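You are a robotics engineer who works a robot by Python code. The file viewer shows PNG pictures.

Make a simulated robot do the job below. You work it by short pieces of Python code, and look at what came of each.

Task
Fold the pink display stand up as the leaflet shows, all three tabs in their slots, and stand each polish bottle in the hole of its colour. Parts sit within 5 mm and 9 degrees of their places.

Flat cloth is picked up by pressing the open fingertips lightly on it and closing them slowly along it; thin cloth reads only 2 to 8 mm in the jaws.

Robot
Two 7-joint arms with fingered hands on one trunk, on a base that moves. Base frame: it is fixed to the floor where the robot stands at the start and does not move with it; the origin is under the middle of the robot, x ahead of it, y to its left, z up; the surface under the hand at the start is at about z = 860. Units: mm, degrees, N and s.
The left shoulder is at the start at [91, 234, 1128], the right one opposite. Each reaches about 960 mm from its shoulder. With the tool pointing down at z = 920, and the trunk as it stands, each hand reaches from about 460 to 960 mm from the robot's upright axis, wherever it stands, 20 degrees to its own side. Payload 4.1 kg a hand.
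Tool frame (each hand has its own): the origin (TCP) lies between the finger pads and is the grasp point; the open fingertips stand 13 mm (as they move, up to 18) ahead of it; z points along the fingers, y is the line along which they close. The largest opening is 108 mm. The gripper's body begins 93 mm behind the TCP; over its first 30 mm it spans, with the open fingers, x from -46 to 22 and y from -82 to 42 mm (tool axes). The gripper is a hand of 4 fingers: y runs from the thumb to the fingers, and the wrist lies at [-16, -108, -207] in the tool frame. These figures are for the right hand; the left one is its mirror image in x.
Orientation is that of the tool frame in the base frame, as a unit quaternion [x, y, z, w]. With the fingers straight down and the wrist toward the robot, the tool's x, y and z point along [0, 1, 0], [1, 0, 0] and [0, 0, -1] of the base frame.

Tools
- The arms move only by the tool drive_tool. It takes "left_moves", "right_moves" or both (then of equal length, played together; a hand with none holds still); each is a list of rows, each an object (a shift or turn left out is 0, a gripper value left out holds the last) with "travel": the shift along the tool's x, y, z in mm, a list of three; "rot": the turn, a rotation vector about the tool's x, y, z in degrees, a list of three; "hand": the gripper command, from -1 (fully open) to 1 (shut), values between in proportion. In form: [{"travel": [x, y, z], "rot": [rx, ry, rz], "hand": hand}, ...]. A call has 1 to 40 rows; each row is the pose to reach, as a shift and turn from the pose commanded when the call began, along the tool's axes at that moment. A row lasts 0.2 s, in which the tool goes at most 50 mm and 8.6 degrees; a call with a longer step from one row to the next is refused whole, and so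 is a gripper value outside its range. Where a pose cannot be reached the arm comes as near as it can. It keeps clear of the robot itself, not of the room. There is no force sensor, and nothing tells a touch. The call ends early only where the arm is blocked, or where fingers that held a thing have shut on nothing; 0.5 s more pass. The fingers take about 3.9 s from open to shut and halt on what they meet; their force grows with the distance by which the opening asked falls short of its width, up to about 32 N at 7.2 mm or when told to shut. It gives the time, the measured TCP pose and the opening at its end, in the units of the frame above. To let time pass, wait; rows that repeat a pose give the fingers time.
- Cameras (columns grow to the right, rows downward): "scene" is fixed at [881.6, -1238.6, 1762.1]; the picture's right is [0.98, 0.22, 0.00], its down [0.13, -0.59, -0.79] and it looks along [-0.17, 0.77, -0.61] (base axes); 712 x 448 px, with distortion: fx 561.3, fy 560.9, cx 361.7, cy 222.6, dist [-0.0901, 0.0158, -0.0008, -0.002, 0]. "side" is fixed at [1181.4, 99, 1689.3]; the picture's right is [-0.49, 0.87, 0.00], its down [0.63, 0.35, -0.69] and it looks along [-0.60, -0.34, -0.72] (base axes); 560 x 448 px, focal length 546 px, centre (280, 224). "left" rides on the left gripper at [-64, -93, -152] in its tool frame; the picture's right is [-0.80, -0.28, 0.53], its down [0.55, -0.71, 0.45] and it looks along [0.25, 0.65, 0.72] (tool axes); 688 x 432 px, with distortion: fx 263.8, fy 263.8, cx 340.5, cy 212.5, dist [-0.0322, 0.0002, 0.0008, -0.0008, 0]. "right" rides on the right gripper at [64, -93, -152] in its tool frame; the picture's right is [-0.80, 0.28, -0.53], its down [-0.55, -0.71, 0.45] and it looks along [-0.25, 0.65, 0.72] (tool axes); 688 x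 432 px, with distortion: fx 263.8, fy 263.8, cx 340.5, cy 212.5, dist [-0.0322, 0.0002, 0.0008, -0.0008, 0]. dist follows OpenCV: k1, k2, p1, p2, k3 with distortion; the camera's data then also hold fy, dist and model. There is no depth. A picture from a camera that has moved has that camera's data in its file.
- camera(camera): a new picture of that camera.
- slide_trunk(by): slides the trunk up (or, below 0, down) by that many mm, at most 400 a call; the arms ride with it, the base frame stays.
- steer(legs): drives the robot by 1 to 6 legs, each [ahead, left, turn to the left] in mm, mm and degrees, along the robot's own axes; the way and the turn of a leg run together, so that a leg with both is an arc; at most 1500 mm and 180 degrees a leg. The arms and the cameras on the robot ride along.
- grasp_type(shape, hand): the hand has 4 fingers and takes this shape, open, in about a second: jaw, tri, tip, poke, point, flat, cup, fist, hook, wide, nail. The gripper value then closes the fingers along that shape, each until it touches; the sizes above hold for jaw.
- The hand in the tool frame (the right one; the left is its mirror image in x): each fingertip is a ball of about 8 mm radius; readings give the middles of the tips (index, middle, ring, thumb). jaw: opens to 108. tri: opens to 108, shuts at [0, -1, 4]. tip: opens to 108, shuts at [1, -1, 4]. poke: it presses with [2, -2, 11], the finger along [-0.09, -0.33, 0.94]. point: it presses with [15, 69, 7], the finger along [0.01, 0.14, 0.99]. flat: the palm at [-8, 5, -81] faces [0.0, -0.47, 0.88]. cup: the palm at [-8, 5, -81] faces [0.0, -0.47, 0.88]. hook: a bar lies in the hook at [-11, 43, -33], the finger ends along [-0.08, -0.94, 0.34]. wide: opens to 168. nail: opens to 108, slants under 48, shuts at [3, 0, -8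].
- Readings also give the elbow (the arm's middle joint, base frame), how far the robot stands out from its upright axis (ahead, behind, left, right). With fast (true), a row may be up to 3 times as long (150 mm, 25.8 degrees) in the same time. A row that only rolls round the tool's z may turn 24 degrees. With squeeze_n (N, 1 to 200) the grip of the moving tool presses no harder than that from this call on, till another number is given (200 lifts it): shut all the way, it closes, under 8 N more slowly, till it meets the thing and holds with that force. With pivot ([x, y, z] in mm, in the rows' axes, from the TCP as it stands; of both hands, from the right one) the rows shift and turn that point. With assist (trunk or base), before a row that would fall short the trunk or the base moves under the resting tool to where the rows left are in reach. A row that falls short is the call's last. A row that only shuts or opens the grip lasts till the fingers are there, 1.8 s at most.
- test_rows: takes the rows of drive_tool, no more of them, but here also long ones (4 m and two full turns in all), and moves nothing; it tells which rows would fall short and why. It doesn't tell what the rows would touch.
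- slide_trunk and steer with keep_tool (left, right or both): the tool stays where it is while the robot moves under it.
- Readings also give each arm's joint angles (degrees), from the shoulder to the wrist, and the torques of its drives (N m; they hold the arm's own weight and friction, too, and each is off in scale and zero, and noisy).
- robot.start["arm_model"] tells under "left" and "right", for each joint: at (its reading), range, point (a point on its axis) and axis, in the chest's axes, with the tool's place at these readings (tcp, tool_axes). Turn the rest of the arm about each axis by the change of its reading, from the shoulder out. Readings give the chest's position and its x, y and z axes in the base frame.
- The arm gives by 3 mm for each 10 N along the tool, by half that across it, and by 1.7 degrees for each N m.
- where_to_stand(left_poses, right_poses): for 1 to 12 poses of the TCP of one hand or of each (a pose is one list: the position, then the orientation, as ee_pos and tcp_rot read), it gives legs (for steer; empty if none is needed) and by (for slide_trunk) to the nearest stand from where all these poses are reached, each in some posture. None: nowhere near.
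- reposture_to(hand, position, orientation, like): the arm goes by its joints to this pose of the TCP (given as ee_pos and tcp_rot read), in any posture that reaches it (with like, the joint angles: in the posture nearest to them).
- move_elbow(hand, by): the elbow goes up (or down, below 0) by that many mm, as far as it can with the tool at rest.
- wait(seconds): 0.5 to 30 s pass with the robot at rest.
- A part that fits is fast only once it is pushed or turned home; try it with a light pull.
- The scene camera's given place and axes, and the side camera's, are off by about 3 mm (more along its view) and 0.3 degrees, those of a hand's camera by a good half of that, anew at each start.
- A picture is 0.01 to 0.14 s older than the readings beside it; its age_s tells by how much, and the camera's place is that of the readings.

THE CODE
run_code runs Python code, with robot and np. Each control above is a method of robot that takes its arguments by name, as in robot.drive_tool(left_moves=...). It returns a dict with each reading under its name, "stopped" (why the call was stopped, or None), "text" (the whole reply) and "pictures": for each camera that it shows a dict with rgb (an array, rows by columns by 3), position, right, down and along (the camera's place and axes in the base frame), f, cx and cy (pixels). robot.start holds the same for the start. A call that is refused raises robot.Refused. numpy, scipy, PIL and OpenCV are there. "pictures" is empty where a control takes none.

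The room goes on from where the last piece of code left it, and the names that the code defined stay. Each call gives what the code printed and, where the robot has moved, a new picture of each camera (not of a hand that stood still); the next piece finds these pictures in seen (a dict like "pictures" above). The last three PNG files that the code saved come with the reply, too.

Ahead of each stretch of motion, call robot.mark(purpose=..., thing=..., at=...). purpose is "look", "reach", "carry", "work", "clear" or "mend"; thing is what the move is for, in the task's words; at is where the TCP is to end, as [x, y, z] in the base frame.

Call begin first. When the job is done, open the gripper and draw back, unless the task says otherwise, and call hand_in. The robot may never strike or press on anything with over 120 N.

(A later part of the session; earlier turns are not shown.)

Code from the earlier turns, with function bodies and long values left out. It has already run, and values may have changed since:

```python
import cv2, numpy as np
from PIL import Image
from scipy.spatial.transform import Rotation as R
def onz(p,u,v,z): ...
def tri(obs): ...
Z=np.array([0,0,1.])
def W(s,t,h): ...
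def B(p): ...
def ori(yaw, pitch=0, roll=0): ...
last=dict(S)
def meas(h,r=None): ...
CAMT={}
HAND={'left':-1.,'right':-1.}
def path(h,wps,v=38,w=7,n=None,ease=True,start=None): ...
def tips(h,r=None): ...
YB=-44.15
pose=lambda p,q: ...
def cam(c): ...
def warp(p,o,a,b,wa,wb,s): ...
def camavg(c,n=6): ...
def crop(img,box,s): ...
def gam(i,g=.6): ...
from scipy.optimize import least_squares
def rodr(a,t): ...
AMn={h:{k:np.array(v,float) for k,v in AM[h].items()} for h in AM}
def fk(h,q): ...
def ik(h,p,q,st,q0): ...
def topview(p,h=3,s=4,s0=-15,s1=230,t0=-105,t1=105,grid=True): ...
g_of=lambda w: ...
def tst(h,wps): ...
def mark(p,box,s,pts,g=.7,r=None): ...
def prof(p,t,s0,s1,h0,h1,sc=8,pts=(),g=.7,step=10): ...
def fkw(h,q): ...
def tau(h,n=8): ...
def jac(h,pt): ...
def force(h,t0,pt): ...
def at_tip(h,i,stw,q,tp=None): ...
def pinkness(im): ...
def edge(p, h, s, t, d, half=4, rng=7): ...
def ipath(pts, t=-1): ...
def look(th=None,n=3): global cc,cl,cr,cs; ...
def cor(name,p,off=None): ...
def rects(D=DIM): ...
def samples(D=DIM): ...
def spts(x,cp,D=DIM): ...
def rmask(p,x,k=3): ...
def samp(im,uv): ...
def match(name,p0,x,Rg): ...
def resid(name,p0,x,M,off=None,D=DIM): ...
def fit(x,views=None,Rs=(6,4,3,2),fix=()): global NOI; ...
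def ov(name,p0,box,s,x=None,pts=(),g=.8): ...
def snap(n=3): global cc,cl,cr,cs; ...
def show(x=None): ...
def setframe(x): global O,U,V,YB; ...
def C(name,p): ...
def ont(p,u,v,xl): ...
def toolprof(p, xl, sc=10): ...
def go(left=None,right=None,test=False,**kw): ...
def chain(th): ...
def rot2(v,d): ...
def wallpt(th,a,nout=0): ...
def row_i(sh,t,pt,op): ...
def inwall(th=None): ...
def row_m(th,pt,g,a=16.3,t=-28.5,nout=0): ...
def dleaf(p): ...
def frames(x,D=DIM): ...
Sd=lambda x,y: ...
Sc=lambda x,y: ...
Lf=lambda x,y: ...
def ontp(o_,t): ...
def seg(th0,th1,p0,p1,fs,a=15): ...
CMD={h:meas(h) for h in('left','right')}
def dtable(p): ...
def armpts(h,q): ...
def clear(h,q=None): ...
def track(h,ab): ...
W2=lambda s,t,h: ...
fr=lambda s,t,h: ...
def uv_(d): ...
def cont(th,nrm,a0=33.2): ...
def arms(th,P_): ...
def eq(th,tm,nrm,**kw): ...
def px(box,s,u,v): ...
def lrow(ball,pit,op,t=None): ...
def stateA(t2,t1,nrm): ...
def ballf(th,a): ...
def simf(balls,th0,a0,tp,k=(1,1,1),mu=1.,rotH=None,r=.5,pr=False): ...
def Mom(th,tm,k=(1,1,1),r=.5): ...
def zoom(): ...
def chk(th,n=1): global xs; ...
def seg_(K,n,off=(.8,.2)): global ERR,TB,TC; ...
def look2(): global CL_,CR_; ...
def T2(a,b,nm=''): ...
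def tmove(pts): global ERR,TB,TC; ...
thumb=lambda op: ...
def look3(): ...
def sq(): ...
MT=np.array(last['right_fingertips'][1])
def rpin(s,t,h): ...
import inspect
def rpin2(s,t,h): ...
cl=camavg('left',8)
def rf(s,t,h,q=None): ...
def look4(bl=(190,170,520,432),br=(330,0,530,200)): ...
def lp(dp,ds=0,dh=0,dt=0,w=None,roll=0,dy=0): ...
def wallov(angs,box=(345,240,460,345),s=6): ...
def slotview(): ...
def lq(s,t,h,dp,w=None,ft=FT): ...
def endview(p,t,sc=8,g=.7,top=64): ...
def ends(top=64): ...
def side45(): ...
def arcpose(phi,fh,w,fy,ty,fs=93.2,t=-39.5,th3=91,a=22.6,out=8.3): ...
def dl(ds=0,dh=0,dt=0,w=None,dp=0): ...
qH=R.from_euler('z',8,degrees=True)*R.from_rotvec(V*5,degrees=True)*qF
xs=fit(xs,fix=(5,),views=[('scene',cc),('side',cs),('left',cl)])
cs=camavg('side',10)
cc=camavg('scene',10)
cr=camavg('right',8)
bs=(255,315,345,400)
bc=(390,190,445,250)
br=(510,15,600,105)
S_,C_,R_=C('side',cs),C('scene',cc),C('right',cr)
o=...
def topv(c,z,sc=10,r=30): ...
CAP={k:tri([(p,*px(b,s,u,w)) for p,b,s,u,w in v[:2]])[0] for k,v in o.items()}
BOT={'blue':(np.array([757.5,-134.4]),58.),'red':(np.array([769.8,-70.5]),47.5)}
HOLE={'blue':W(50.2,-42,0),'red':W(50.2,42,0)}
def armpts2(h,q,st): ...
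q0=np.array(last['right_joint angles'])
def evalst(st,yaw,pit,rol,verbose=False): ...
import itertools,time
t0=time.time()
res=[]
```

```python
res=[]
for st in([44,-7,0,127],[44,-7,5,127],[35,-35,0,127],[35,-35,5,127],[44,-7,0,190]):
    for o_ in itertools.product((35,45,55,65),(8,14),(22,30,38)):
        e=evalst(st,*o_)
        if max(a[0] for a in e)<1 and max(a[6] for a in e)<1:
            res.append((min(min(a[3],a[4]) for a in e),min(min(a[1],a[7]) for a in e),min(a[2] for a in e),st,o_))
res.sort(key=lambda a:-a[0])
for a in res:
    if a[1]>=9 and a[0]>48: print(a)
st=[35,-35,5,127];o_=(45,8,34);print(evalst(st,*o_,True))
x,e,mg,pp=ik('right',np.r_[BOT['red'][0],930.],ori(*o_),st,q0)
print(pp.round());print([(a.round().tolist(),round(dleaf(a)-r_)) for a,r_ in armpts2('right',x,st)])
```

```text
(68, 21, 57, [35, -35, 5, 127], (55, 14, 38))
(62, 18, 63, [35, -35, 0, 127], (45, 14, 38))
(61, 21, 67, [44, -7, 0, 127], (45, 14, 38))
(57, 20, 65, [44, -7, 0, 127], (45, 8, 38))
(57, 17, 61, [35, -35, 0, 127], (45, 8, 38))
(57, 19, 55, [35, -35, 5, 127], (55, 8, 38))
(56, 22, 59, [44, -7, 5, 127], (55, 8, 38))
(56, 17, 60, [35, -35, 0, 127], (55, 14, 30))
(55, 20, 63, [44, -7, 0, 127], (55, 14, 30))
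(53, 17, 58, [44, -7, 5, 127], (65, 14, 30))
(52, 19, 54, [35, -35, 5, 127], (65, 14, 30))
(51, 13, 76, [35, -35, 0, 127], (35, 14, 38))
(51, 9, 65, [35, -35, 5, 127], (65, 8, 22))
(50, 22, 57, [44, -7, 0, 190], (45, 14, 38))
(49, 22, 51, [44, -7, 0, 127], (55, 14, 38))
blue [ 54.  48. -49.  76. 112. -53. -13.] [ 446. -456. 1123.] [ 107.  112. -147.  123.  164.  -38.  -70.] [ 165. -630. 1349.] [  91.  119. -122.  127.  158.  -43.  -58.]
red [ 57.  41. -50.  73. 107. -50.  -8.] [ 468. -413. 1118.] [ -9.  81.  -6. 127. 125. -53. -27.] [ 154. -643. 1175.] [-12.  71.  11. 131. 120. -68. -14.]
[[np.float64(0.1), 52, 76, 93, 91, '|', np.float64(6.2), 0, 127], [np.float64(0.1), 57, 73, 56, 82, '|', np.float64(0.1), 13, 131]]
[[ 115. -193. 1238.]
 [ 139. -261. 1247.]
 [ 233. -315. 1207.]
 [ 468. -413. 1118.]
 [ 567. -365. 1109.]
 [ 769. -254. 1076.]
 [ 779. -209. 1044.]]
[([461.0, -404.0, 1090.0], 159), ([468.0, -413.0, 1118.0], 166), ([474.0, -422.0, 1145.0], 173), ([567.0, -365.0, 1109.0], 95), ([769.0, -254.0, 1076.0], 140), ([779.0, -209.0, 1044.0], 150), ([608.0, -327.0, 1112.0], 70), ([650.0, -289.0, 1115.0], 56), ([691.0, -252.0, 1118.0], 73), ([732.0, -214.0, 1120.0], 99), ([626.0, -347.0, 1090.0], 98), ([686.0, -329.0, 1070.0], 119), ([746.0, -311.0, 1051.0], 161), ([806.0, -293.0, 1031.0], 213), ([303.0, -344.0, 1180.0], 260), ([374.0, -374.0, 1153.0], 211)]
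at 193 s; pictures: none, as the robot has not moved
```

```python
c0=B(CMD['right'][0]+CMD['right'][1].apply(MT))
la=path('left',[dl(-1,6.5,w=68),dl(-1,8,w=86)],n=5,ease=False)
HAND0=HAND['left'];HAND['left']=g_of(86)
lb=path('left',[dl(-2,55,w=90)],n=5,start=la[-1][:2]);HAND['left']=HAND0
ra=path('right',[rf(c0[0],c0[1]+2.5,35,qH)],n=5,ease=False)
rb=path('right',[rf(c0[0],c0[1]+3,48,qH),rf(c0[0]+3,-112,85,qH)],n=5,start=ra[-1][:2])
go(left=la+lb,right=ra+rb,test=True);track('left',lb[-1:])
robot.mark(purpose='clear',thing='display stand',at=lb[-1][0].tolist())
r=go(left=la+lb,right=ra+rb)
snap(5);xs=fit(xs,fix=(5,));setframe(xs);ends(50);slotview();Image.fromarray(ov('left',cl,(170,170,500,432),4,None,g=.7)).save('c.png');print(clear('left'))
```

```text
every row is in reach
[  74.   11.  -89.  113.   30. -103.  114.] [ 504.  -65. 1135.] clear table,leaf (192, 55) cam-leaf 343
clock 195.5 stopped None
left pos [ 361.9 -387.3  931.4] B [ 47.68 -48.65  71.4 ] err [-1.71  0.71  0.49] rot err [0.1  0.11 0.01] open 88.9
  tipsB [[99.9, -59.0, 74.0], [99.8, -40.4, 73.9], [100.9, -21.4, 77.9], [-4.1, -41.5, 63.0]]
  tipsT [[-9.5, 52.3, 3.3], [9.1, 51.9, 3.4], [28.1, 53.2, -0.5], [6.3, -52.5, 2.5]]
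  q [74.1, 10.7, -88.8, 113.3, 29.2, -103.8, 115.0] tau [20.94, 2.82, 10.32, 0.31, -1.86, -0.48, -0.03] elbow [504.9, -66.8, 1131.5]
right pos [ 242.9 -523.7  956.2] B [  17.78 -227.18   96.2 ] err [0.66 1.3  0.67] rot err [ 0.06 -0.07 -0.01] open 0.0
  tipsB [[4.6, -123.9, 91.7], [27.5, -110.5, 85.6], [51.2, -119.0, 92.3], [5.0, -167.8, 111.8]]
  tipsT [[11.7, 101.1, -22.3], [-11.6, 115.1, -21.0], [-34.8, 104.6, -26.3], [12.9, 53.5, -30.1]]
  q [95.0, 85.2, -111.4, 127.0, 111.1, -46.1, -46.2] tau [15.8, 4.41, 7.4, -0.6, -0.5, 0.21, 0.26] elbow [-54.5, -608.8, 1366.1]
fit [ 336.99 -332.75  -28.77   93.12   87.99   91.  ] [(91, 0.74), (67, 0.93), (37, 0.33), (73, 0.58)] noise [ 0.23 -0.48 -0.62 -0.04 -0.04 -0.02  0.36 -0.31 -0.1  -0.13 -0.15 -0.01]
  chain [[-2.1, -15.2, 1.2], [81.5, -11.1, 1.6], [79.4, -11.2, 33.8], [13.2, -14.5, 32.2], [14.5, -14.4, -1.0]]
[(23.0, 2, 138), (22.5, 2, 135), (22.0, 2, 133), (21.5, 2, 131), (21.0, 2, 130), (20.5, 2, 130), (20.0, 2, 130), (19.5, 2, 128), (19.0, 1, 124), (18.5, 1, 120), (18.0, 0, 115), (17.5, -1, 109), (17.0, -1, 108), (16.5, -1, 115), (16.0, 0, 126), (15.5, 1, 137), (15.0, 3, 143), (14.5, 4, 146), (14.0, 5, 148), (13.5, 5, 150), (13.0, 5, 151), (12.5, 5, 153)]
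[(23.0, -1, 90), (22.5, -1, 87), (22.0, -1, 84), (21.5, 0, 82), (21.0, 0, 81), (20.5, 0, 81), (20.0, -1, 81), (19.5, -1, 80), (19.0, -1, 78), (18.5, -1, 76), (18.0, -1, 73), (17.5, -1, 69), (17.0, -1, 67), (16.5, -1, 68), (16.0, 0, 73), (15.5, 0, 80), (15.0, 0, 86), (14.5, 1, 89), (14.0, 1, 92), (13.5, 1, 93), (13.0, 1, 95), (12.5, 1, 96)]
(190, 53)
at 196 s; pictures: scene, right, left, side, a.png, b.png, c.png
```

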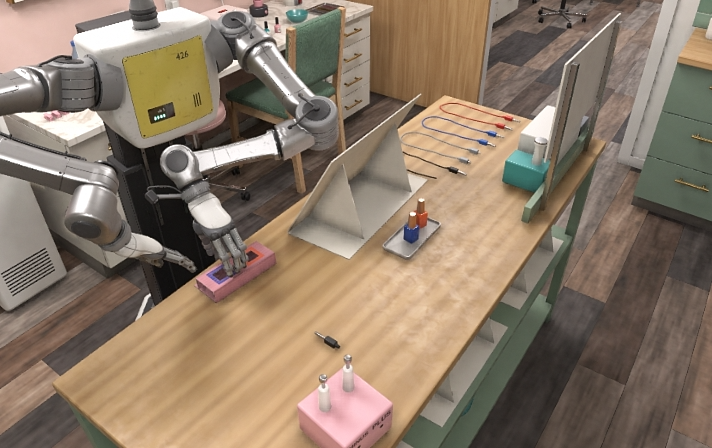

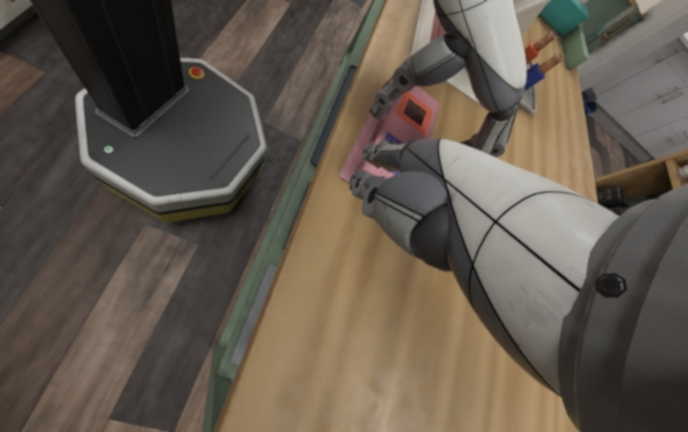

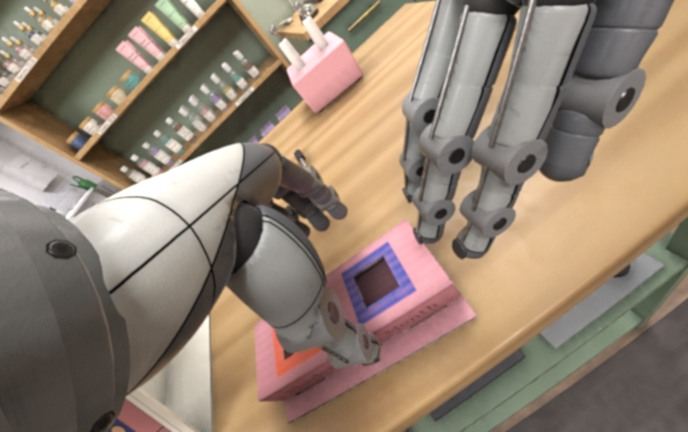

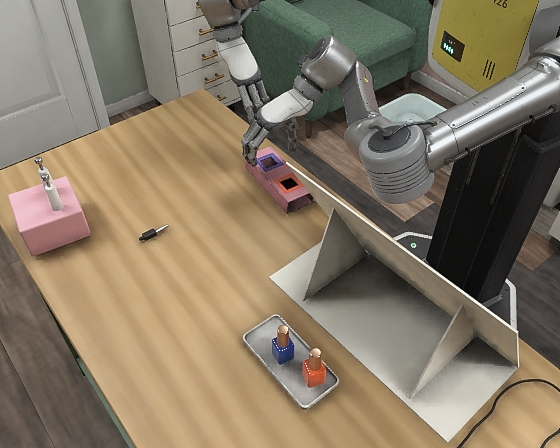

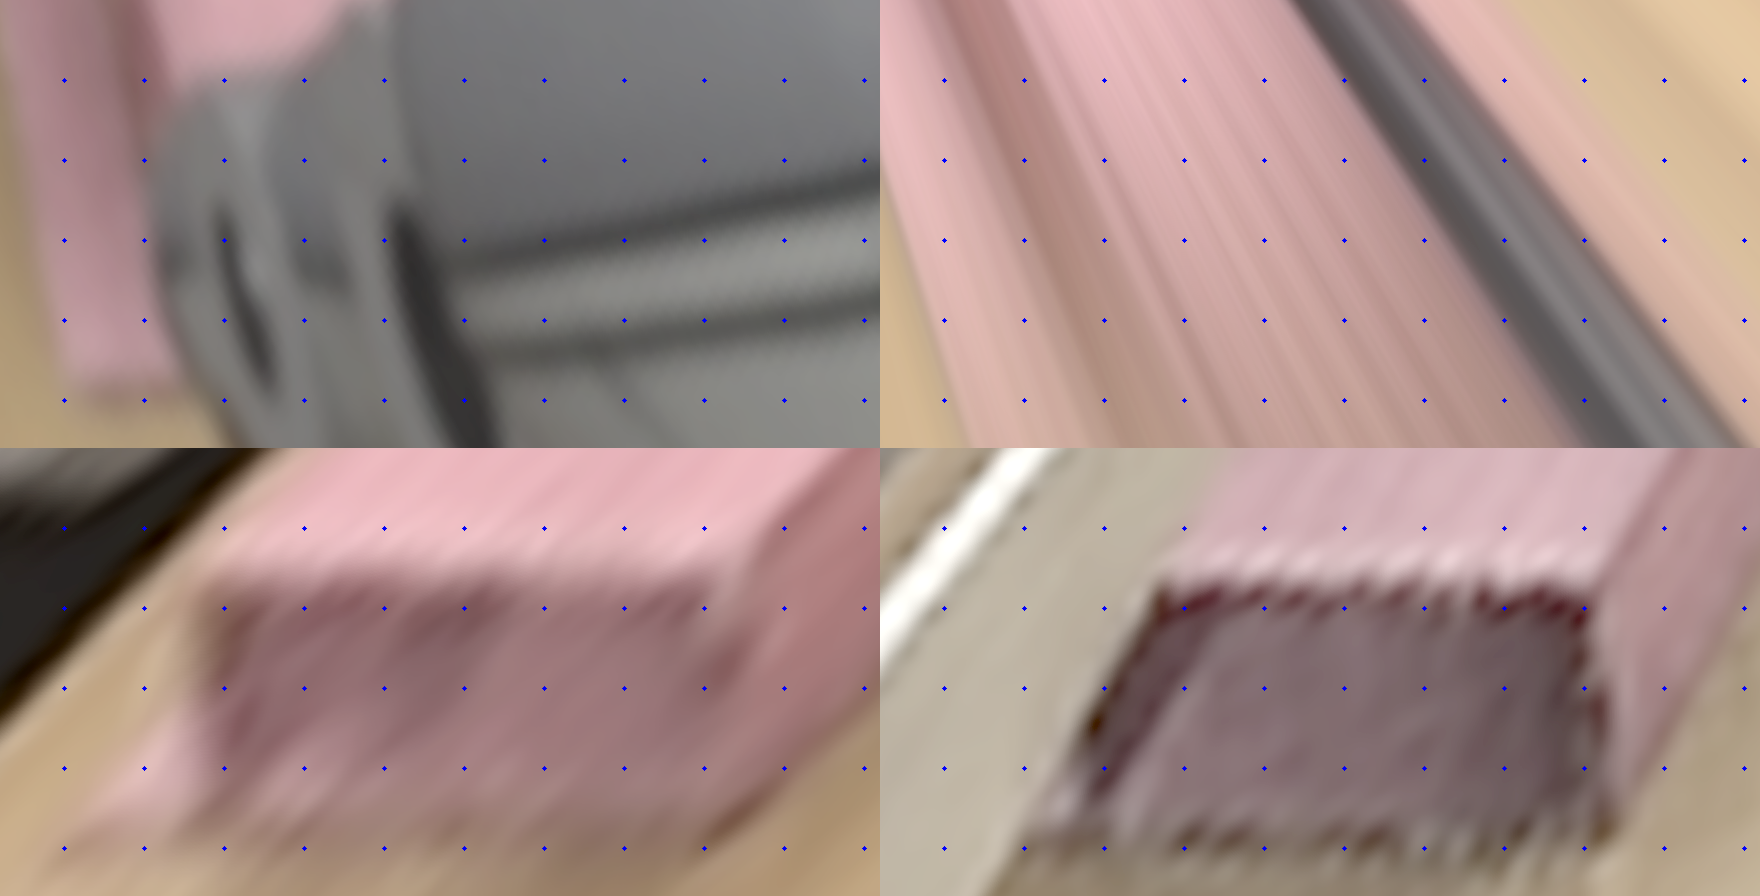

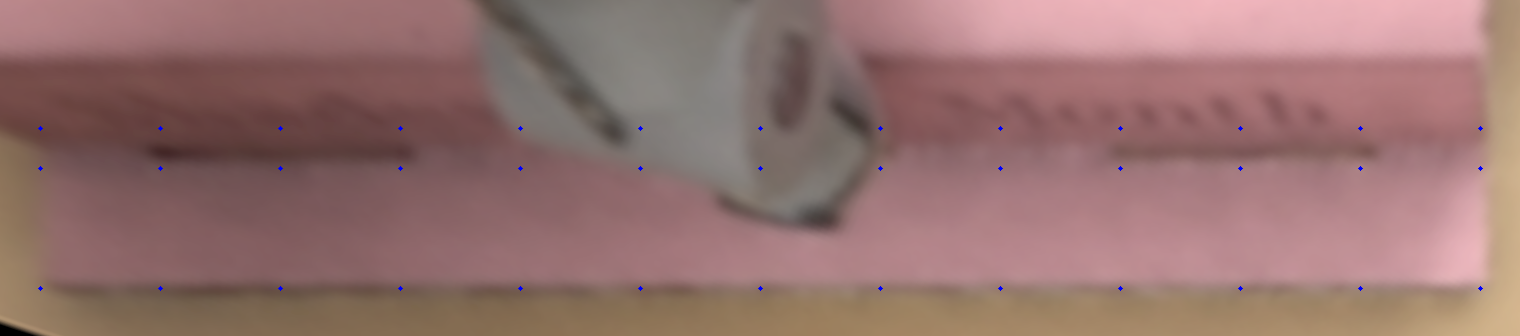

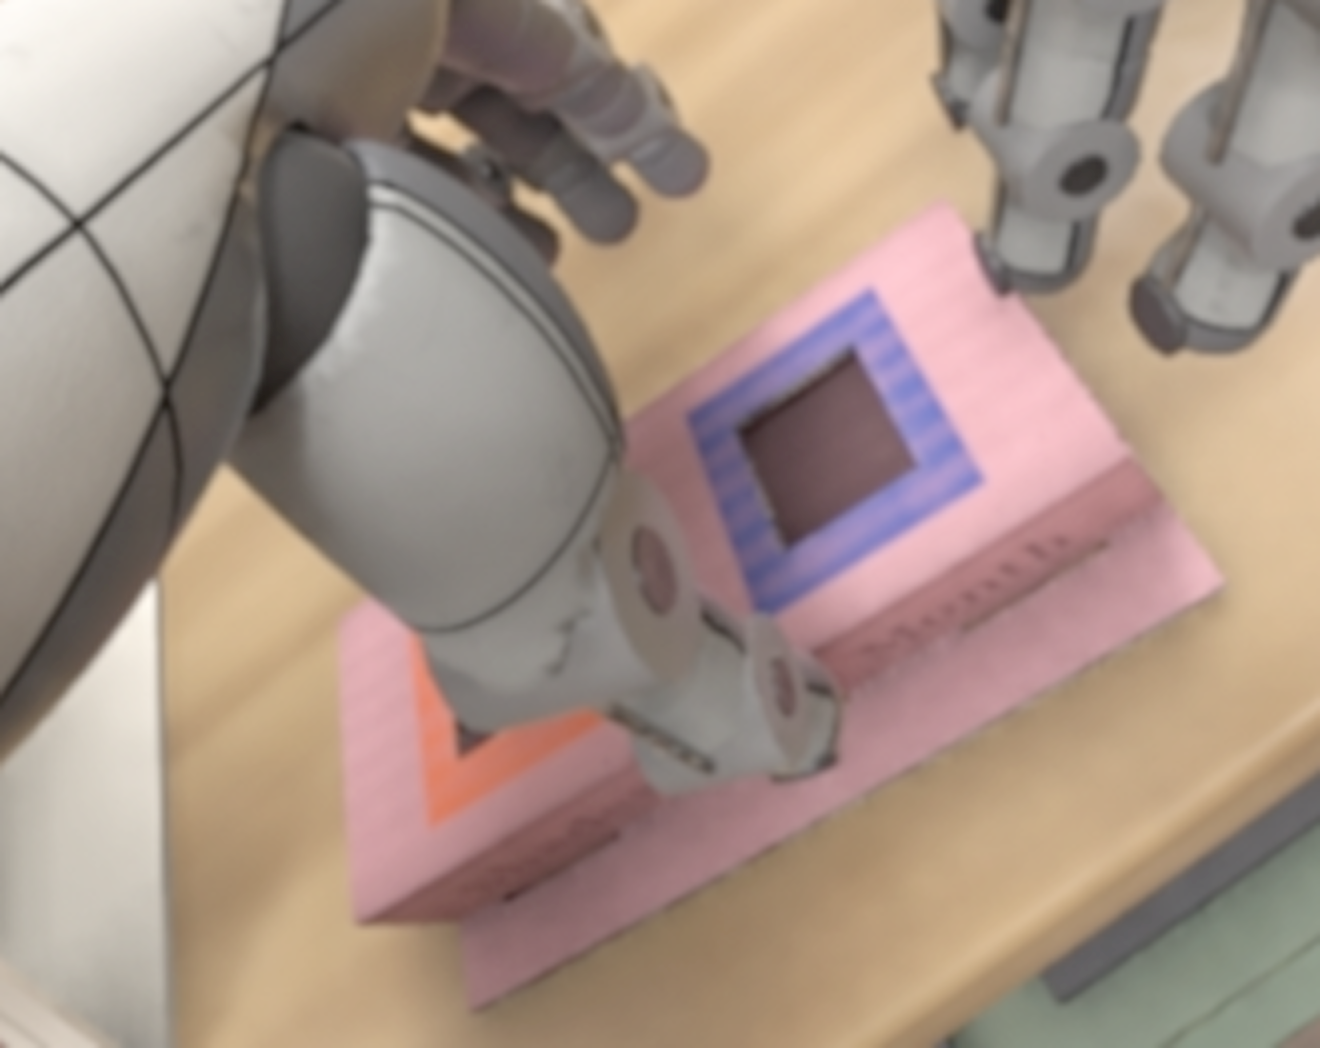

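```python
x1=xs.copy();x1[3:]=[90,90,90]
xs=fit(x1,fix=(5,),Rs=(3,2,2));setframe(xs);ends(50)
x2=fit(x1,fix=(5,),Rs=(3,2,2),views=[('scene',cc),('left',cl)])
Image.fromarray(ov('left',cl,(240,200,490,432),5,xs,g=.7)).save('c.png')
Image.fromarray(np.hstack([ov('side',cs,(235,135,325,220),9,xs,g=.7),ov('scene',cc,(185,230,285,315),9,xs,g=.7)])).save('b.png')
```

```text
fit [ 337.   -332.74  -28.75   93.18   87.98   90.  ] [(90, 0.75), (65, 0.96), (34, 0.26), (74, 0.59)] noise [ 0.23 -0.45 -0.57 -0.04 -0.04 -0.02  0.34 -0.29 -0.13 -0.13 -0.15 -0.01]
  chain [[0.0, 0.0, 1.2], [83.7, 0.0, 1.6], [81.6, 0.0, 33.8], [15.3, 0.0, 32.2], [16.0, 0.0, -1.0]]
fit [ 336.81 -332.62  -28.76   92.83   87.67   90.  ] [(92, 0.75), (71, 0.58)] noise [ 0.21 -0.49 -1.06 -0.03 -0.02 -0.01  0.    0.    0.    0.    0.    0.  ]
  chain [[-0.2, 0.0, 1.2], [83.5, 0.0, 1.6], [81.6, 0.0, 33.8], [15.3, 0.0, 32.9], [15.6, 0.0, -0.3]]
at 196 s; pictures: a.png, c.png, b.png
```

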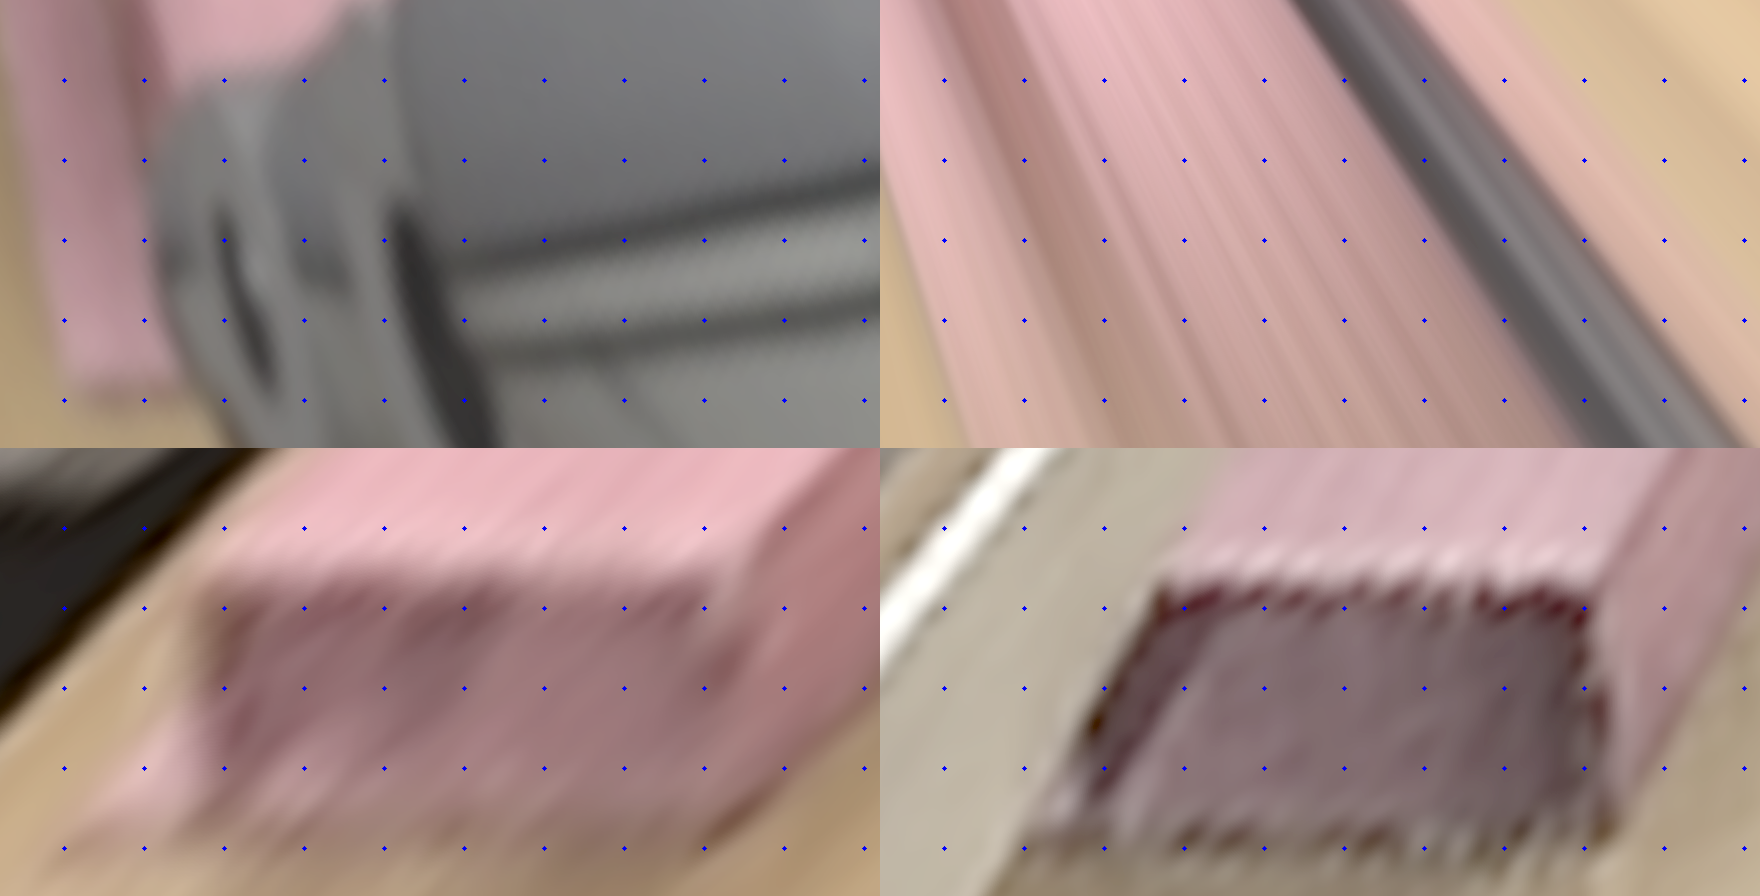

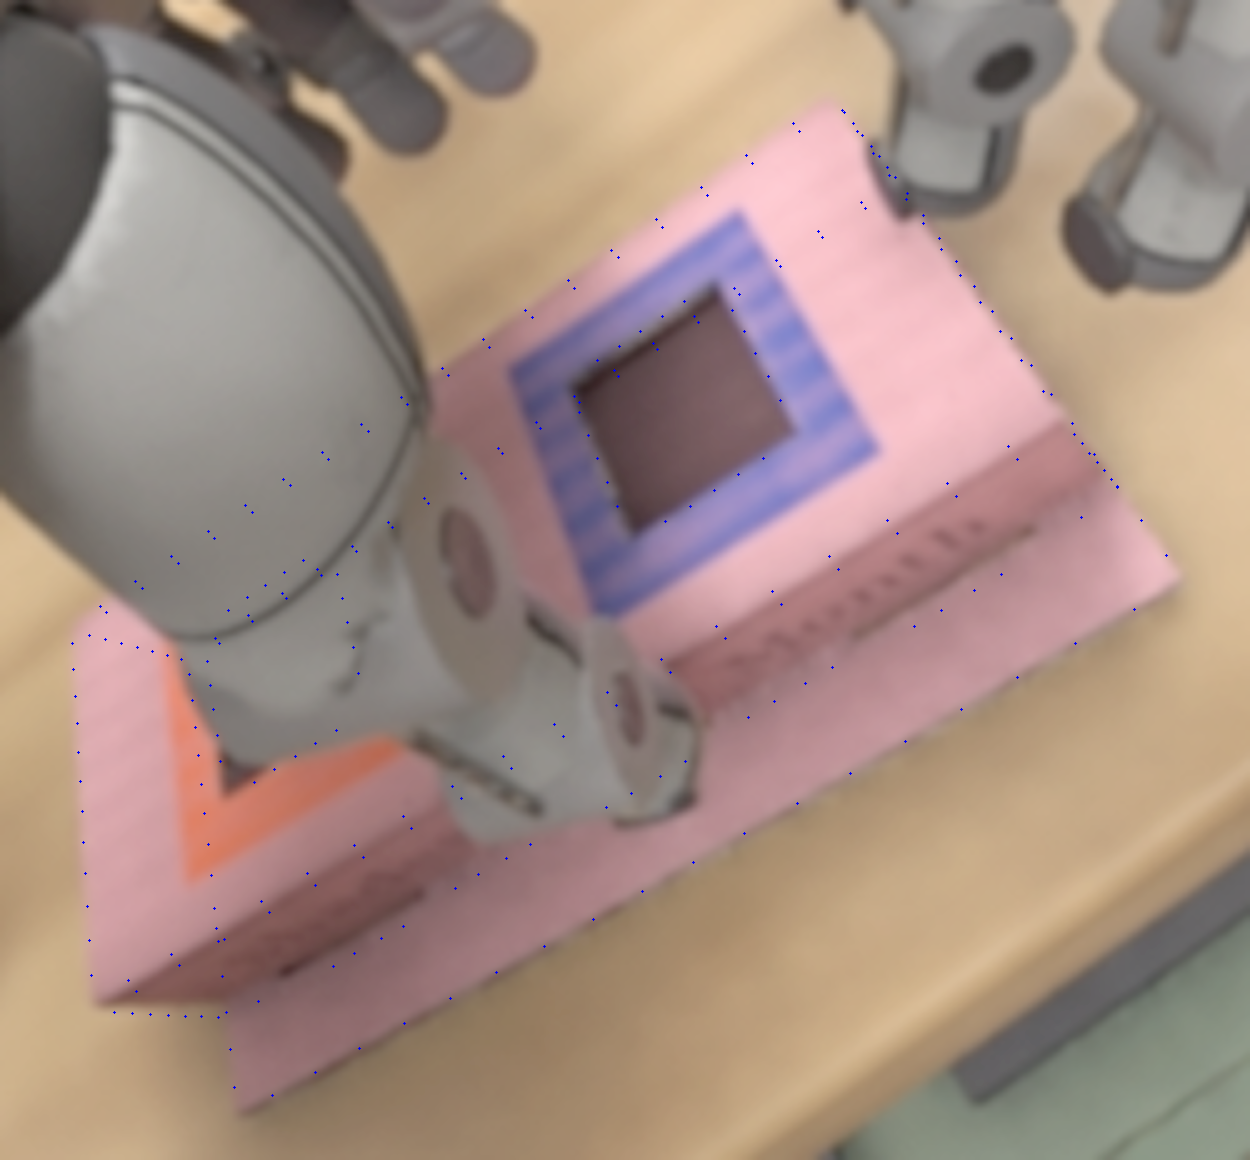

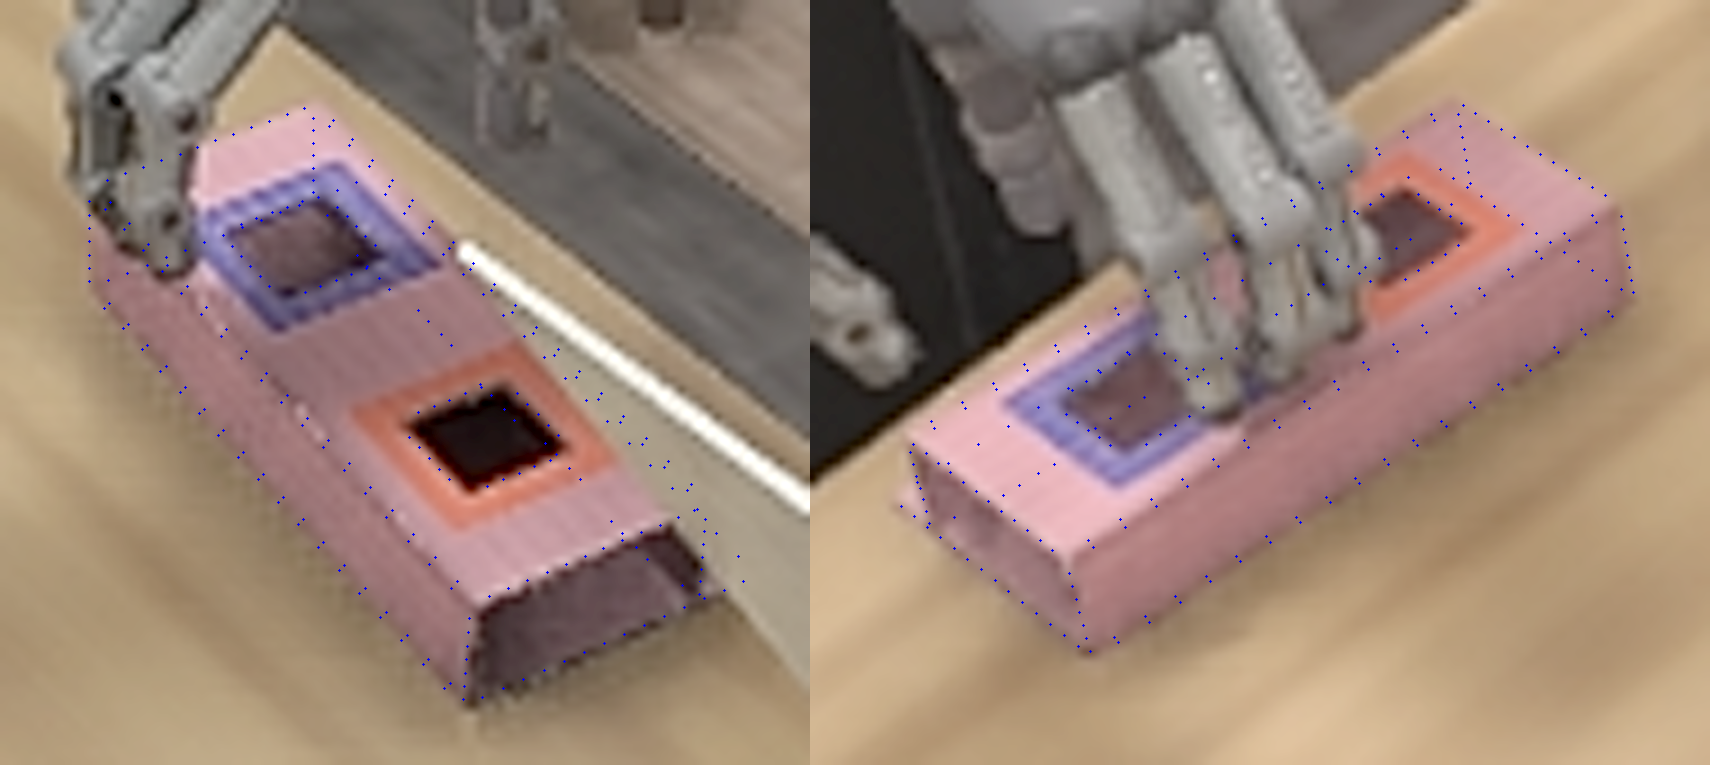

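```python
HOLE={'blue':W(49,-42,0),'red':W(49,42,0)}
q0=np.array(last['right_joint angles'])
for st in([40,-22,3,127],[35,-35,5,127],[30,-30,8,127]):
    for o_ in((50,5,32),(55,6,32),(48,6,36)): print(st,o_,evalst(st,*o_))
ST0=np.array(last['robot x, y, heading']);ST1=np.array([35,-32,5.])
def back(p,q):
    Rz=R.from_euler('z',ST0[2]-ST1[2],degrees=True);return np.r_[ST0[:2],0]+Rz.apply(np.array(p,float)-np.r_[ST1[:2],0]),Rz*q
pr,qr=back([610,-360,990],ori(52,5,25));print(pr)
pl_,ql_=back([385,55,1020],ori(-8,5));print(pl_)
lw=path('left',[(pl_,ql_)],n=11);rw=path('right',[(pr,qr)],n=11)
go(left=lw,right=rw,test=True);track('left',lw[1::2]+lw[-1:]);track('right',rw[1::2]+rw[-1:])
```

```text
[40, -22, 3, 127] (50, 5, 32) [[np.float64(0.0), 51, 71, 85, 96, '|', np.float64(0.1), 4, 125], [np.float64(0.0), 56, 67, 55, 87, '|', np.float64(0.1), 15, 129]]
[40, -22, 3, 127] (55, 6, 32) [[np.float64(0.1), 47, 65, 91, 105, '|', np.float64(0.2), 17, 126], [np.float64(0.1), 52, 61, 54, 96, '|', np.float64(0.1), 17, 127]]
[40, -22, 3, 127] (48, 6, 36) [[np.float64(0.1), 51, 69, 93, 103, '|', np.float64(0.1), 18, 126], [np.float64(0.1), 55, 65, 60, 94, '|', np.float64(0.1), 18, 126]]
[35, -35, 5, 127] (50, 5, 32) [[np.float64(0.1), 54, 72, 90, 96, '|', np.float64(0.1), 3, 127], [np.float64(0.0), 55, 68, 59, 87, '|', np.float64(0.1), 14, 130]]
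[35, -35, 5, 127] (55, 6, 32) [[np.float64(0.1), 50, 67, 95, 105, '|', np.float64(0.5), 8, 125], [np.float64(0.1), 51, 63, 56, 96, '|', np.float64(0.1), 16, 128]]
[35, -35, 5, 127] (48, 6, 36) [[np.float64(0.0), 51, 70, 98, 103, '|', np.float64(5.2), 0, 124], [np.float64(0.0), 56, 67, 63, 94, '|', np.float64(0.1), 16, 128]]
[30, -30, 8, 127] (50, 5, 32) [[np.float64(0.1), 53, 74, 91, 96, '|', np.float64(0.1), 1, 126], [np.float64(0.0), 52, 70, 62, 87, '|', np.float64(0.2), 14, 130]]
[30, -30, 8, 127] (55, 6, 32) [[np.float64(0.1), 49, 68, 97, 105, '|', np.float64(0.1), 1, 125], [np.float64(0.1), 52, 65, 60, 96, '|', np.float64(0.2), 17, 127]]
[30, -30, 8, 127] (48, 6, 36) [[np.float64(0.0), 52, 72, 96, 103, '|', np.float64(0.8), 0, 123], [np.float64(0.1), 55, 69, 65, 94, '|', np.float64(0.2), 16, 128]]
[ 277.72 -603.9   990.  ]
[ 347.78 -137.05 1020.  ]
left hand would fall short: row 7, 8, 9, 10, 11 (row 7: joint 4, 6 at its end (1 is at the shoulder); short by 29.0 mm and 1.0 degrees; the last pose is in reach with the trunk moved by -150.0 mm; with assist the robot looks for a place from which the rows are in reach)
[  74.   15.  -89.  122.   29. -106.  115.] [ 522.  -45. 1136.] clear table,leaf (193, 47) cam-leaf 328
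[  73.   20.  -89.  133.   29. -110.  116.] [ 542.  -14. 1141.] clear table,leaf (198, 42) cam-leaf 315
[  69.   25.  -87.  144.   27. -115.  114.] [ 555.   21. 1130.] clear table,leaf (188, 38) cam-leaf 313
[  61.   27.  -80.  144.   25. -115.  101.] [ 548.   55. 1086.] clear table,leaf (144, 36) cam-leaf 324
[   1.  -23.  -51.  144.  -45. -115.    0.] [133.  13. 895.] clear table,leaf (210, 277) cam-leaf 341
[   1.  -23.  -52.  144.  -46. -115.   -0.] [132.  14. 895.] clear table,leaf (212, 278) cam-leaf 345
[  93.   86. -109.  122.  120.  -46.  -49.] [ -61. -609. 1361.] clear table,leaf (261, 450) cam-leaf 515
[  91.   87. -106.  115.  130.  -47.  -51.] [ -69. -610. 1355.] clear table,leaf (251, 478) cam-leaf 530
[  88.   88. -104.  109.  139.  -47.  -51.] [ -75. -610. 1349.] clear table,leaf (239, 509) cam-leaf 545
[  85.   89. -102.  103.  148.  -47.  -51.] [ -80. -611. 1342.] clear table,leaf (227, 541) cam-leaf 560
[  83.   89. -100.   99.  155.  -47.  -50.] [ -84. -612. 1337.] clear table,leaf (216, 567) cam-leaf 571
[  83.   89. -100.   98.  156.  -47.  -50.] [ -85. -612. 1336.] clear table,leaf (215, 572) cam-leaf 573
at 196 s; pictures: scene, side
```

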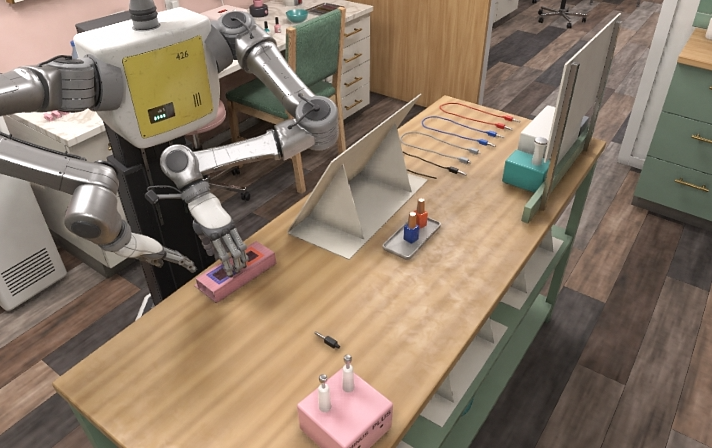

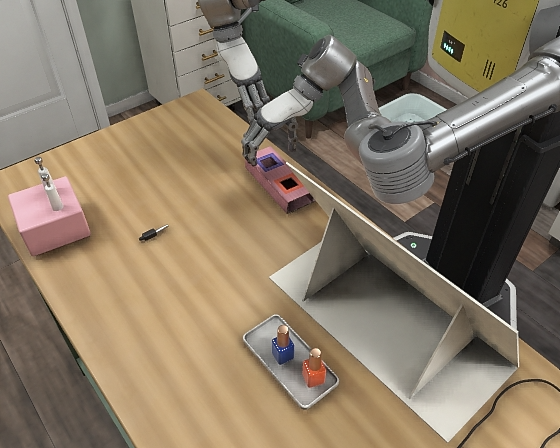

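```python
ST1=np.array([40,-22,3.])
def stand_at(u):
    # arc: constant velocity in robot axes
    dth=np.radians(ST1[2]-ST0[2]);a0=np.radians(ST0[2])
    def M(u): a=a0+dth*u;return np.array([[np.sin(a)-np.sin(a0),np.cos(a)-np.cos(a0)],[-np.cos(a)+np.cos(a0),np.sin(a)-np.sin(a0)]])/dth
    leg=np.linalg.solve(M(1),ST1[:2]-ST0[:2]);return np.r_[ST0[:2]+M(u)@leg,ST0[2]+np.degrees(dth)*u],leg
def trackq(h,ab,q=None):
    q=np.array(last[h+'_joint angles']) if q is None else q;p0,R0_,_=fkw(h,np.array(last[h+'_joint angles']));pm,qm=meas(h);dp=pm-p0;lo,hi=AMn[h]['range'].T;o_=[]
    for p,o,g in ab:
        qp=q.copy();Rt=o.as_matrix()
        def f(x):
            a,b,_=fkw(h,x);return np.r_[a+dp-p,200*(b-Rt).ravel(),.02*(x-qp)]
        s=least_squares(f,np.clip(q,lo+.01,hi-.01),bounds=(lo,hi),max_nfev=25);q=s.x;o_.append((q,np.linalg.norm(s.fun[:12]),np.minimum(q-lo,hi-q).min()))
    return o_
HP=np.array([[x,y,z] for x in(-25,51) for y in(-70,78) for z in(12,-90)])
def sweep(h,q,p,o):
    pts=armpts(h,q)+[(p+o.apply(a*([1,1,1] if h=='left' else [-1,1,1])),0) for a in HP];m=[]
    for u in np.linspace(0,1,12):
        s=stand_at(u)[0];Rz=R.from_euler('z',s[2]-ST0[2],degrees=True)
        m.append(min(dleaf(np.r_[s[:2],0]+Rz.apply(a-np.r_[ST0[:2],0]))-r_ for a,r_ in pts))
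    return round(min(m))
print(stand_at(1))
for P in([300,-260,950],[270,-300,950],[330,-200,950],[290,-230,940]):
    for o_ in((-32,0),(-32,-15),(-55,0),(-55,-15)):
        lw=path('left',[(P,ori(*o_))],n=5);T_=trackq('left',lw)
        Rz=R.from_euler('z',ST1[2]-ST0[2],degrees=True);e=np.r_[ST1[:2],0]+Rz.apply(np.array(P)-np.r_[ST0[:2],0])
        print(P,o_,T_[-1][0].round(),round(T_[-1][1],1),round(T_[-1][2]),min(clear('left',t[0])[1] for t in T_),sweep('left',T_[-1][0],*lw[-1][:2]),'end',e.round())
```

```text
(array([ 40., -22.,   3.]), array([ 30.34, -19.54]))
[300, -260, 950] (-32, 0) [  76.   16.  -92.  139.   41. -115.  133.] 0.0 0 45 11 end [424. -75. 950.]
[300, -260, 950] (-32, -15) [  66.   17.  -77.  135.   51. -114.  120.] 0.0 1 39 6 end [424. -75. 950.]
[300, -260, 950] (-55, 0) [  68.   22.  -89.  141.   27. -104.  103.] 0.0 3 37 10 end [424. -75. 950.]
[300, -260, 950] (-55, -15) [ 72.  23. -81. 136.  50. -98. 100.] 0.0 8 41 5 end [424. -75. 950.]
[270, -300, 950] (-32, 0) [  78.    9.  -90.  132.   43. -115.  133.] 0.0 0 52 1 end [ 423. -125.  950.]
[270, -300, 950] (-32, -15) [  68.   10.  -77.  128.   51. -114.  120.] 0.0 1 50 5 end [ 423. -125.  950.]
[270, -300, 950] (-55, 0) [  74.   15.  -90.  135.   31. -103.  108.] 0.0 9 47 2 end [ 423. -125.  950.]
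[270, -300, 950] (-55, -15) [ 73.  15. -81. 130.  51. -99. 101.] 0.0 14 48 1 end [ 423. -125.  950.]
[330, -200, 950] (-32, 0) [  72.   24.  -93.  144.   36. -115.  129.] 21.9 0 39 32 end [414.  -9. 950.]
[330, -200, 950] (-32, -15) [  62.   26.  -76.  144.   49. -115.  118.] 1.3 0 35 27 end [414.  -9. 950.]
[330, -200, 950] (-55, 0) [  32.   17.  -68.  144.    5. -115.   62.] 15.6 0 36 25 end [414.  -9. 950.]
[330, -200, 950] (-55, -15) [  52.   25.  -68.  144.   42. -114.   85.] 0.0 0 36 20 end [414.  -9. 950.]
[290, -230, 940] (-32, 0) [  78.   16.  -97.  144.   41. -115.  140.] 0.0 0 46 32 end [399. -57. 940.]
[290, -230, 940] (-32, -15) [  65.   19.  -80.  140.   49. -115.  124.] 0.0 0 37 27 end [399. -57. 940.]
[290, -230, 940] (-55, 0) [  53.   19.  -84.  144.   17. -114.   91.] 0.0 0 36 30 end [399. -57. 940.]
[290, -230, 940] (-55, -15) [  69.   24.  -84.  141.   47. -100.  103.] 0.0 3 39 25 end [399. -57. 940.]
at 196 s; pictures: none, as the robot has not moved
```

```python
for P in([330,-340,1060],[310,-330,1040],[340,-350,1100],[300,-350,1070]):
    for o_ in((-45,0),(-60,0),(-75,0),(-60,15)):
        lw=path('left',[(P,ori(*o_))],n=5);T_=trackq('left',lw)
        Rz=R.from_euler('z',ST1[2]-ST0[2],degrees=True);e=np.r_[ST1[:2],0]+Rz.apply(np.array(P)-np.r_[ST0[:2],0])
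        print(P,o_,T_[-1][0].round(),round(T_[-1][1],1),round(T_[-1][2]),min(clear('left',t[0])[1] for t in T_),sweep('left',T_[-1][0],*lw[-1][:2]),'end',e.round())
```

```text
[330, -340, 1060] (-45, 0) [  81.   17.  -72.  130.   48. -109.  106.] 0.0 6 53 4 end [ 495. -124. 1060.]
[330, -340, 1060] (-60, 0) [ 82.  23. -74. 132.  48. -95.  93.] 0.0 12 53 2 end [ 495. -124. 1060.]
[330, -340, 1060] (-75, 0) [ 84.  28. -75. 132.  49. -82.  80.] 0.0 12 52 10 end [ 495. -124. 1060.]
[330, -340, 1060] (-60, 15) [ 78.  22. -81. 137.  25. -99.  96.] 0.0 7 49 4 end [ 495. -124. 1060.]
[310, -330, 1040] (-45, 0) [  79.   15.  -74.  132.   46. -111.  109.] 0.0 4 53 3 end [ 473. -127. 1040.]
[310, -330, 1040] (-60, 0) [ 81.  21. -76. 134.  45. -98.  96.] 0.0 10 52 2 end [ 473. -127. 1040.]
[310, -330, 1040] (-75, 0) [ 82.  26. -78. 135.  46. -83.  83.] 0.0 9 52 5 end [ 473. -127. 1040.]
[310, -330, 1040] (-60, 15) [  76.   20.  -84.  138.   21. -102.   98.] 0.0 6 48 10 end [ 473. -127. 1040.]
[340, -350, 1100] (-45, 0) [  84.   18.  -67.  128.   53. -109.  103.] 0.0 6 54 4 end [ 509. -126. 1100.]
[340, -350, 1100] (-60, 0) [ 85.  23. -68. 130.  53. -97.  90.] 0.0 14 53 3 end [ 509. -126. 1100.]
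[340, -350, 1100] (-75, 0) [ 86.  28. -69. 130.  56. -83.  76.] 0.0 14 53 6 end [ 509. -126. 1100.]
[340, -350, 1100] (-60, 15) [ 85.  25. -78. 136.  33. -96.  98.] 0.0 8 53 10 end [ 509. -126. 1100.]
[300, -350, 1070] (-45, 0) [  82.   12.  -70.  129.   50. -112.  108.] 0.0 3 54 8 end [ 476. -149. 1070.]
[300, -350, 1070] (-60, 0) [ 84.  18. -72. 131.  49. -99.  95.] 0.0 13 54 7 end [ 476. -149. 1070.]
[300, -350, 1070] (-75, 0) [ 85.  23. -74. 132.  50. -85.  82.] 0.0 12 53 2 end [ 476. -149. 1070.]
[300, -350, 1070] (-60, 15) [  82.   18.  -81.  136.   28. -102.  100.] 0.0 8 54 17 end [ 476. -149. 1070.]
at 196 s; pictures: none, as the robot has not moved
```

```python
for P in([310,-300,1060],[340,-250,1060],[370,-210,1060],[400,-170,1070]):
    for o_ in((-85,0),(-100,0),(-115,0),(-100,-15)):
        lw=path('left',[(P,ori(*o_))],n=5);T_=trackq('left',lw)
        Rz=R.from_euler('z',ST1[2]-ST0[2],degrees=True);e=np.r_[ST1[:2],0]+Rz.apply(np.array(P)-np.r_[ST0[:2],0])
        print(P,o_,T_[-1][0].round(),round(T_[-1][1],1),round(T_[-1][2]),min(clear('left',t[0])[1] for t in T_),sweep('left',T_[-1][0],*lw[-1][:2]),'end',e.round())
```

```text
[310, -300, 1060] (-85, 0) [ 83.  32. -75. 140.  50. -78.  74.] 0.0 4 51 23 end [ 455. -102. 1060.]
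[310, -300, 1060] (-100, 0) [ 86.  37. -78. 138.  56. -62.  59.] 0.0 6 51 25 end [ 455. -102. 1060.]
[310, -300, 1060] (-115, 0) [ 90.  39. -81. 135.  66. -50.  40.] 0.0 9 50 32 end [ 455. -102. 1060.]
[310, -300, 1060] (-100, -15) [ 86.  29. -70. 129.  75. -78.  51.] 0.0 15 52 19 end [ 455. -102. 1060.]
[340, -250, 1060] (-85, 0) [  48.   13.  -44.  144.   43. -115.   43.] 2.0 0 35 38 end [ 451.  -44. 1060.]
[340, -250, 1060] (-100, 0) [ 92.  48. -88. 144.  54. -52.  61.] 0.1 0 48 44 end [ 451.  -44. 1060.]
[340, -250, 1060] (-115, 0) [ 90.  49. -83. 141.  68. -46.  37.] 0.0 3 49 52 end [ 451.  -44. 1060.]
[340, -250, 1060] (-100, -15) [ 85.  38. -70. 137.  76. -75.  49.] 0.0 7 50 37 end [ 451.  -44. 1060.]
[370, -210, 1060] (-85, 0) [  45.   17.  -36.  144.   50. -115.   38.] 22.2 0 38 38 end [ 453.    6. 1060.]
[370, -210, 1060] (-100, 0) [  42.   14.  -29.  144.   58. -115.   23.] 9.1 0 42 42 end [ 453.    6. 1060.]
[370, -210, 1060] (-115, 0) [ 99.  58. -96. 144.  69. -34.  34.] 0.1 0 48 62 end [ 453.    6. 1060.]
[370, -210, 1060] (-100, -15) [ 84.  47. -71. 141.  78. -72.  45.] 0.0 3 49 45 end [ 453.    6. 1060.]
[400, -170, 1070] (-85, 0) [  44.   22.  -26.  144.   60. -115.   34.] 36.6 0 41 41 end [ 454.   56. 1070.]
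[400, -170, 1070] (-100, 0) [ 127.   60. -138.  144.   18.  -13.   89.] 0.0 0 47 59 end [ 454.   56. 1070.]
[400, -170, 1070] (-115, 0) [ 128.   59. -136.  143.   47.   -5.   50.] 0.0 1 47 72 end [ 454.   56. 1070.]
[400, -170, 1070] (-100, -15) [ 81.  55. -66. 144.  82. -73.  39.] 0.0 0 48 52 end [ 454.   56. 1070.]
at 196 s; pictures: none, as the robot has not moved
```

```python
HP=np.array([[x,y,z] for x in(-25,51) for y in(-65,72) for z in(12,-90)])
pr,qr=back([615,-360,990],ori(55,5,25));print(pr)
rw=path('right',[(pr,qr)],n=9)
for P,o_ in(([275,-220,935],(-60,-18)),([280,-235,935],(-65,-15)),([270,-230,935],(-62,-15))):
    lw=path('left',[(P,ori(*o_))],n=9);T_=trackq('left',lw)
    print(P,o_,T_[-1][0].round(),round(T_[-1][1],1),round(T_[-1][2]),[min(clear('left',t[0])[k] for t in T_) for k in(0,1)],sweep('left',T_[-1][0],*lw[-1][:2]))
    go(left=lw,right=rw,test=True)
T_=trackq('right',rw);print(T_[-1],sweep('right',T_[-1][0],*rw[-1][:2]))
```

```text
[ 293.04 -602.58  990.  ]
[275, -220, 935] (-60, -18) [ 70.  24. -85. 142.  49. -98. 100.] 0.0 2 [190, 39] 39
every row is in reach
[280, -235, 935] (-65, -15) [ 72.  24. -87. 140.  46. -94.  95.] 0.0 4 [191, 41] 26
every row is in reach
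[270, -230, 935] (-62, -15) [ 71.  23. -87. 141.  46. -97. 100.] 0.0 3 [190, 40] 37
every row is in reach
(array([ 82.33,  85.41, -98.6 ,  93.8 , 156.  , -51.55, -52.12]), np.float64(0.020920515970297506), np.float64(7.996715485311199)) 127
at 196 s; pictures: scene, side
```

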